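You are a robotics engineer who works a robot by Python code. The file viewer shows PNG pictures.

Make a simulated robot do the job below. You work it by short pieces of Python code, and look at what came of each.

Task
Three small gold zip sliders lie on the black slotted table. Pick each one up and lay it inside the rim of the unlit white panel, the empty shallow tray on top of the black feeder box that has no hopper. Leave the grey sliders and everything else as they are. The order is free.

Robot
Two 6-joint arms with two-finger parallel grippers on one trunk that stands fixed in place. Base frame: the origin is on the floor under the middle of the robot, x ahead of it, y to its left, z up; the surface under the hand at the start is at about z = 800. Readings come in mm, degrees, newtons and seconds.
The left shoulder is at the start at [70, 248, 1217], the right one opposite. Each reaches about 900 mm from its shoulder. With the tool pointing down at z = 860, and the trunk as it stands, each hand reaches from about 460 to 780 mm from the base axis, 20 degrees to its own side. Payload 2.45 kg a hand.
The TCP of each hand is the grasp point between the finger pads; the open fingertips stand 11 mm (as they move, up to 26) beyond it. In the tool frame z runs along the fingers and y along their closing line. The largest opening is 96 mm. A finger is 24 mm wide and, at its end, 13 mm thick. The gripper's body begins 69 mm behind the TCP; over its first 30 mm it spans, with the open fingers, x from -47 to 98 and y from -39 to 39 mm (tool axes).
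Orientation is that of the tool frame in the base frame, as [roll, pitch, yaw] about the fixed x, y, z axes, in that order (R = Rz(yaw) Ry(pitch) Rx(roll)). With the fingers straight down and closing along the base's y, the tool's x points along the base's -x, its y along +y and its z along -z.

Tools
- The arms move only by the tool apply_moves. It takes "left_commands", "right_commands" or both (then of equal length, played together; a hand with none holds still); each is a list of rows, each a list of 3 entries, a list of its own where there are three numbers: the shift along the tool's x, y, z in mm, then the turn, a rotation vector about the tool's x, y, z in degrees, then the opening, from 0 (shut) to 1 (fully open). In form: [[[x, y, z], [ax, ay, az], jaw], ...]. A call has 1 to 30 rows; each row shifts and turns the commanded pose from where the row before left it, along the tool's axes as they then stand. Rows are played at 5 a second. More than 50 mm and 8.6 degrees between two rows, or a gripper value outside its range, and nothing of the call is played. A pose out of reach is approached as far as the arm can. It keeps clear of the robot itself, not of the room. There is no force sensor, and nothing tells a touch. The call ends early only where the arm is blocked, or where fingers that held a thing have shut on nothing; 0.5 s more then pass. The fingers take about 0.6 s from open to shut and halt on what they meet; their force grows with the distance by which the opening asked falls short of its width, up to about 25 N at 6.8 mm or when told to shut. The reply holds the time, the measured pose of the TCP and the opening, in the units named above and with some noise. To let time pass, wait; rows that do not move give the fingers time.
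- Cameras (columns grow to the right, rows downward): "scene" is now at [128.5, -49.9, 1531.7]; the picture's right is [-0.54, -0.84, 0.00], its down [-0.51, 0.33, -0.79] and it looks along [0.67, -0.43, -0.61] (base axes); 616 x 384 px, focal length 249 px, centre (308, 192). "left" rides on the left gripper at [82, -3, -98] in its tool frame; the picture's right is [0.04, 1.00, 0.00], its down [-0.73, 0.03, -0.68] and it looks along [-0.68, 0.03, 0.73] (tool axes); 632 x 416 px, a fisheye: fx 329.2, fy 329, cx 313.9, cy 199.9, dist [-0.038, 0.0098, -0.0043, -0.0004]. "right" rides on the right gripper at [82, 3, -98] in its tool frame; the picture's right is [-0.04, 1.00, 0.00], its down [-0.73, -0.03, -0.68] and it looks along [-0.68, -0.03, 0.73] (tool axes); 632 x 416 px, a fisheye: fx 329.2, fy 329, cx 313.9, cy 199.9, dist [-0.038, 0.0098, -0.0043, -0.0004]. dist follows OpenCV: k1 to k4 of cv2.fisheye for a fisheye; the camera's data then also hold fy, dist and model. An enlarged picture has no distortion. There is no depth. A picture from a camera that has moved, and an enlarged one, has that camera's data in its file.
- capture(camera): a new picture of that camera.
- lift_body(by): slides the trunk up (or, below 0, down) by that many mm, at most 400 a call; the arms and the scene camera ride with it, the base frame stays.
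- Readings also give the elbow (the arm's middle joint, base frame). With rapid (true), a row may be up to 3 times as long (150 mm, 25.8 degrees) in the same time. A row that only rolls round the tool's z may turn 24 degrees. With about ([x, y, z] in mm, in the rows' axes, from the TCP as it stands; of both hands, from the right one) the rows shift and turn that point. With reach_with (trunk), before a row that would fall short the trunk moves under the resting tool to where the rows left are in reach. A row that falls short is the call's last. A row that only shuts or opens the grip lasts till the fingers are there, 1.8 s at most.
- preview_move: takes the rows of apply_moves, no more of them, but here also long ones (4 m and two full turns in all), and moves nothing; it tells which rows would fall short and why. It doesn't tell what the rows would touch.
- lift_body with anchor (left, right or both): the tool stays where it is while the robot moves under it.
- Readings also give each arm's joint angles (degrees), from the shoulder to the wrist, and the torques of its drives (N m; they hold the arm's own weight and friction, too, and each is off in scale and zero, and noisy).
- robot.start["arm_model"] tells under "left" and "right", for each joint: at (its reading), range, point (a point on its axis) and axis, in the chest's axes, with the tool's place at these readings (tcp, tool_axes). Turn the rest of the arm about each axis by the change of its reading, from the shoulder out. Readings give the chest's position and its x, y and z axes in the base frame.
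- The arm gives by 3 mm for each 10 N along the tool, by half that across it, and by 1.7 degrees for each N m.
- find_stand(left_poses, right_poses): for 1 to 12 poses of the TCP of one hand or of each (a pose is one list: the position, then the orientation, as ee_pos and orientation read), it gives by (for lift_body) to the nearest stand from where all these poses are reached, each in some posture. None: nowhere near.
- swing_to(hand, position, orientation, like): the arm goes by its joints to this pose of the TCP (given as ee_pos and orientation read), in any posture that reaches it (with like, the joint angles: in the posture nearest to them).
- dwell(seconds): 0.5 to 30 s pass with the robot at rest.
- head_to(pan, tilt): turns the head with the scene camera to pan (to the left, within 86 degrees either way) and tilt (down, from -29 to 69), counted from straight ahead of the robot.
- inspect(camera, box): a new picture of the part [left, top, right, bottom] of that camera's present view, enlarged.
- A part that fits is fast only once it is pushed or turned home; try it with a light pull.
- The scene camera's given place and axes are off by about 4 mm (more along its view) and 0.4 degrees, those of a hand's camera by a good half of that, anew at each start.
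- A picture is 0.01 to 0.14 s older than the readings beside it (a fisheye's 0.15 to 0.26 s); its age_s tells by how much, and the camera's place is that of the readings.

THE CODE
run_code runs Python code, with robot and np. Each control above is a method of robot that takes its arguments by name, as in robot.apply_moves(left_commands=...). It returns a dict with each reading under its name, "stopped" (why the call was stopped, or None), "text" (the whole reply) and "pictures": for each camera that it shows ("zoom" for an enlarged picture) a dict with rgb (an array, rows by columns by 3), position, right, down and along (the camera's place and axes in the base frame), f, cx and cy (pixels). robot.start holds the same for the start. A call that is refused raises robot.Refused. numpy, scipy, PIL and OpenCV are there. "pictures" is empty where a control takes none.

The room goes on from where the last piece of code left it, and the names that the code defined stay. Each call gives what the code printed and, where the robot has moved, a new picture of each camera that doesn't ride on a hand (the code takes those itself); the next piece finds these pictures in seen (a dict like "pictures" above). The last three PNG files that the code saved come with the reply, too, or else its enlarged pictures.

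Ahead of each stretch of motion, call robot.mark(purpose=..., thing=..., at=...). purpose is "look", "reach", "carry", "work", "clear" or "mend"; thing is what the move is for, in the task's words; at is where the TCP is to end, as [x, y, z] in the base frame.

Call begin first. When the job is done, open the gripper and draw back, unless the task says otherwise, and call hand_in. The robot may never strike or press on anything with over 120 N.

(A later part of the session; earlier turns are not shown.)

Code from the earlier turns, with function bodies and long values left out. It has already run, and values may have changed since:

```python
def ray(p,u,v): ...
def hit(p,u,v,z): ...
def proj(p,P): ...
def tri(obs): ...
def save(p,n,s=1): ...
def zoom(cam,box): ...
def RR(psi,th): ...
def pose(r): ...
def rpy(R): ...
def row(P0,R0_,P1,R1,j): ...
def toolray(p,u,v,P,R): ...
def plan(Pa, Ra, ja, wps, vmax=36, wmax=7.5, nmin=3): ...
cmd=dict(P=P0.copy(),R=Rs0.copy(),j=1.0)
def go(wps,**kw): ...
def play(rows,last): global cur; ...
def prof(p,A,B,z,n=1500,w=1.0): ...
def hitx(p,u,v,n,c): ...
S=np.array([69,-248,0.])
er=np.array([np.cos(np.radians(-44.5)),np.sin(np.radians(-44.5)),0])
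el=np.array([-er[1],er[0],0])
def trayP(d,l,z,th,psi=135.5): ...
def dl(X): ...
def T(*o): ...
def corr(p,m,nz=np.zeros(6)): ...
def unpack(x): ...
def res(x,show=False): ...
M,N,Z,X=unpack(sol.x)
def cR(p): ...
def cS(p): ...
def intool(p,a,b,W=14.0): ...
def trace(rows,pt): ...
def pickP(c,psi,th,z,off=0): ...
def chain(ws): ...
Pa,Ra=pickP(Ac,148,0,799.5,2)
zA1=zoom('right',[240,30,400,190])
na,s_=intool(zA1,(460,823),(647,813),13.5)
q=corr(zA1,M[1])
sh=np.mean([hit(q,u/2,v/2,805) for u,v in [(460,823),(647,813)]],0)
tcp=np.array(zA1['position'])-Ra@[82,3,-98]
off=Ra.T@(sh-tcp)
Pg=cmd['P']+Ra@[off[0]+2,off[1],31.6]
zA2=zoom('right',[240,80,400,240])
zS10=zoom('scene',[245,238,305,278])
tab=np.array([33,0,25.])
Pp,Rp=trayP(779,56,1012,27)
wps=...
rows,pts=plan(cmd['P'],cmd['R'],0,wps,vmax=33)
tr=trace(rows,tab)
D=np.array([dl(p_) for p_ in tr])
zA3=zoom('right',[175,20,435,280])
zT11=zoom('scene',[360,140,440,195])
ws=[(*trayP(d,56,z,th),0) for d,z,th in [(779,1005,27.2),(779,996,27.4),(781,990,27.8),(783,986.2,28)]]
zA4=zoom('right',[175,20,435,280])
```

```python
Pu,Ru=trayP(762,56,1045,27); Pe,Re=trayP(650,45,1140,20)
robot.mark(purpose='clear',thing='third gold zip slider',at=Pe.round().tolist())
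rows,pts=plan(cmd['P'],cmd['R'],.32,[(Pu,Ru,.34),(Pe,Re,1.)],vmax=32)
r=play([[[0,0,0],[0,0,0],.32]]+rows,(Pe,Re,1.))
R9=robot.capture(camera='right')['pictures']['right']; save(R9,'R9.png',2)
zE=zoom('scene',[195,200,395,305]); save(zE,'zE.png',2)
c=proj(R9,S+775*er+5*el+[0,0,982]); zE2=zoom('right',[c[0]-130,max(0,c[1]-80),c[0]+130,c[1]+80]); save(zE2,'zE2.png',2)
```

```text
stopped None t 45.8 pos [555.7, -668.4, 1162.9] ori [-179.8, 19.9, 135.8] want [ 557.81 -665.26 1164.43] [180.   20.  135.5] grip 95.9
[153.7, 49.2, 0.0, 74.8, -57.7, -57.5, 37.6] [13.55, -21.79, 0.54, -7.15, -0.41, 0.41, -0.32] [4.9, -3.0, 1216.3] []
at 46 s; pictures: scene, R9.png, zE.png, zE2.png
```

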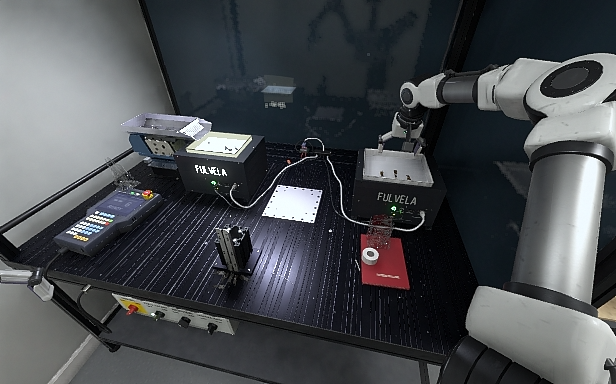

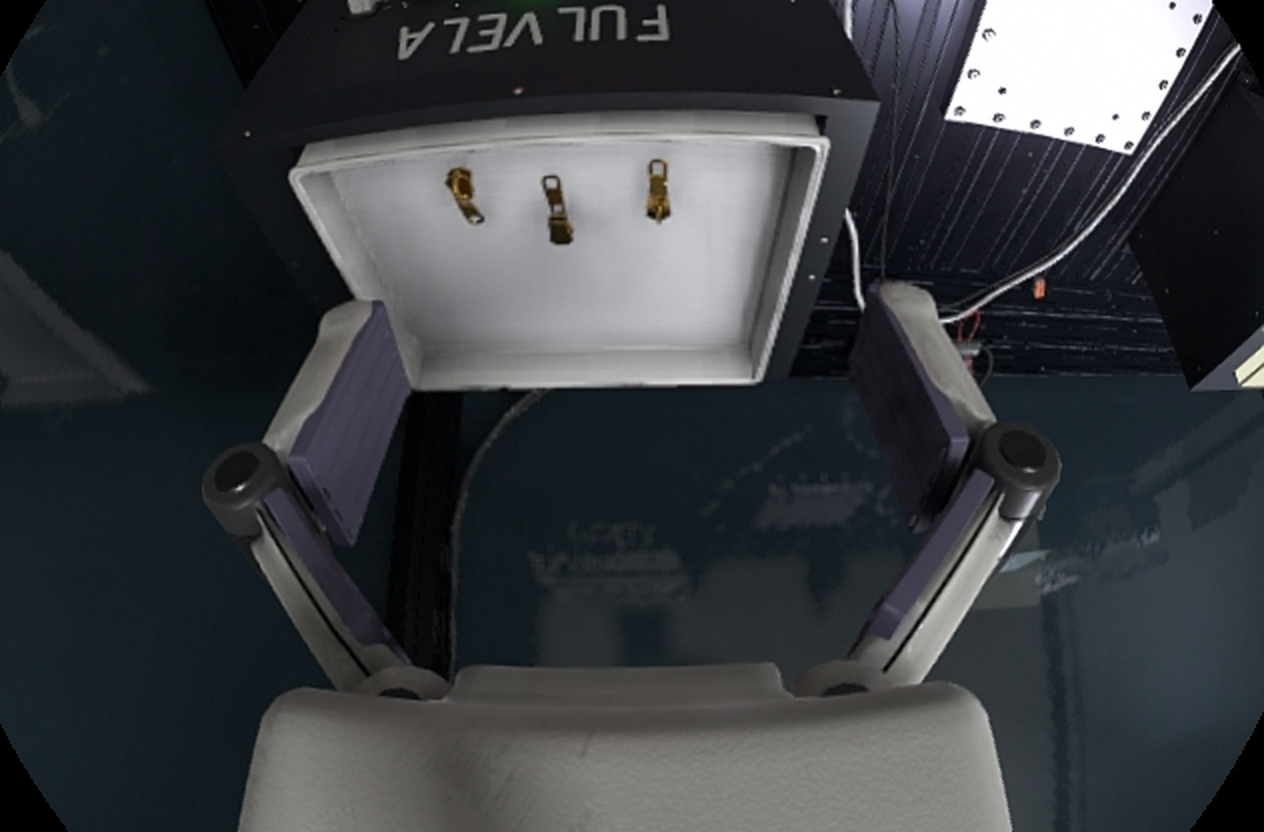

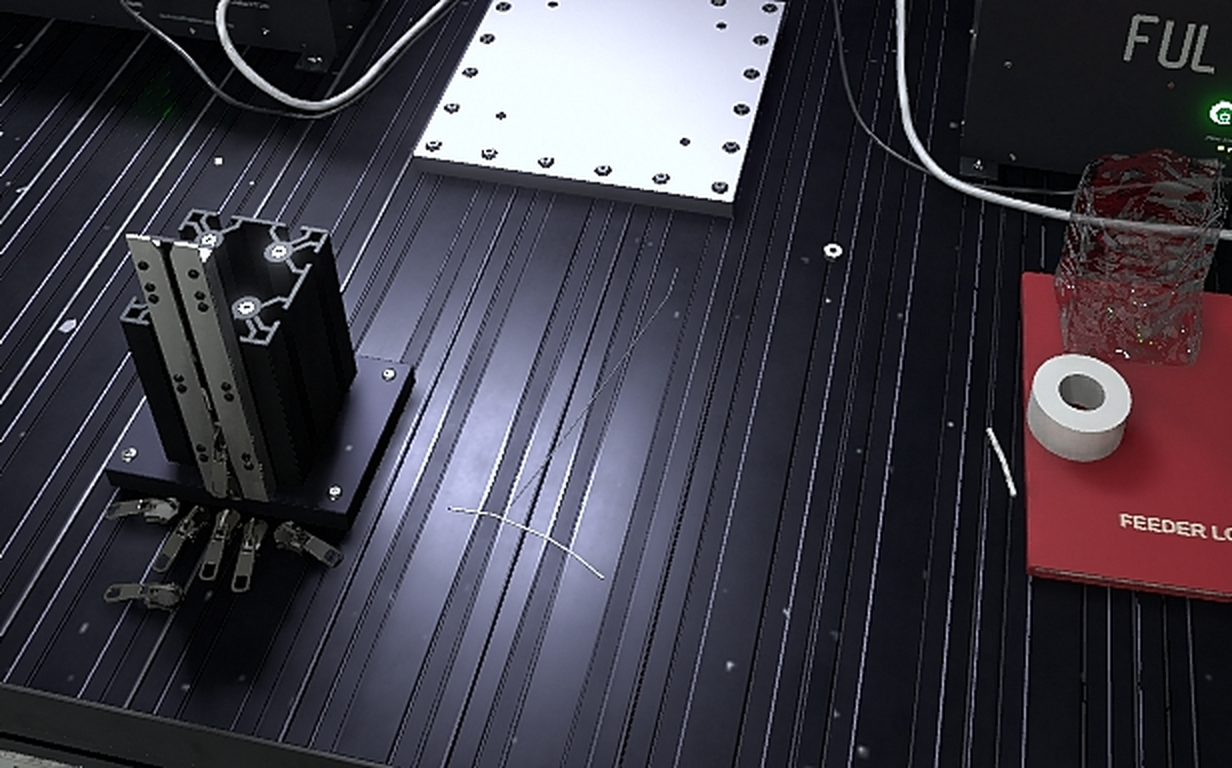

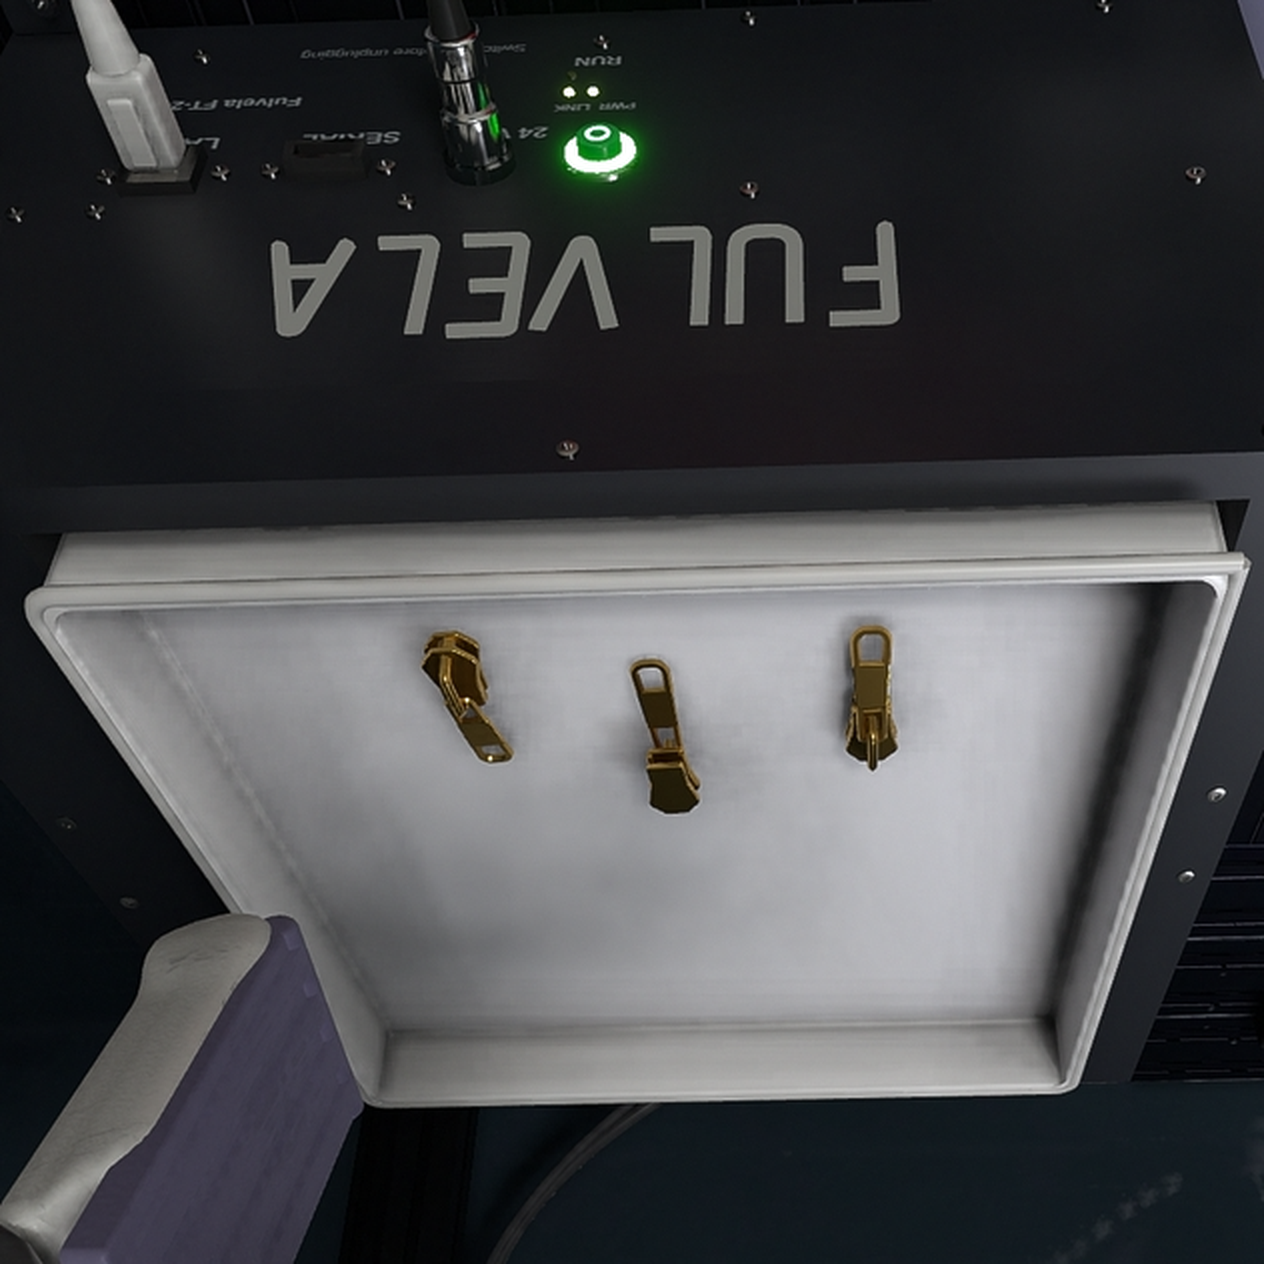

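Request:
hand_in()

```text
Handed in.
```

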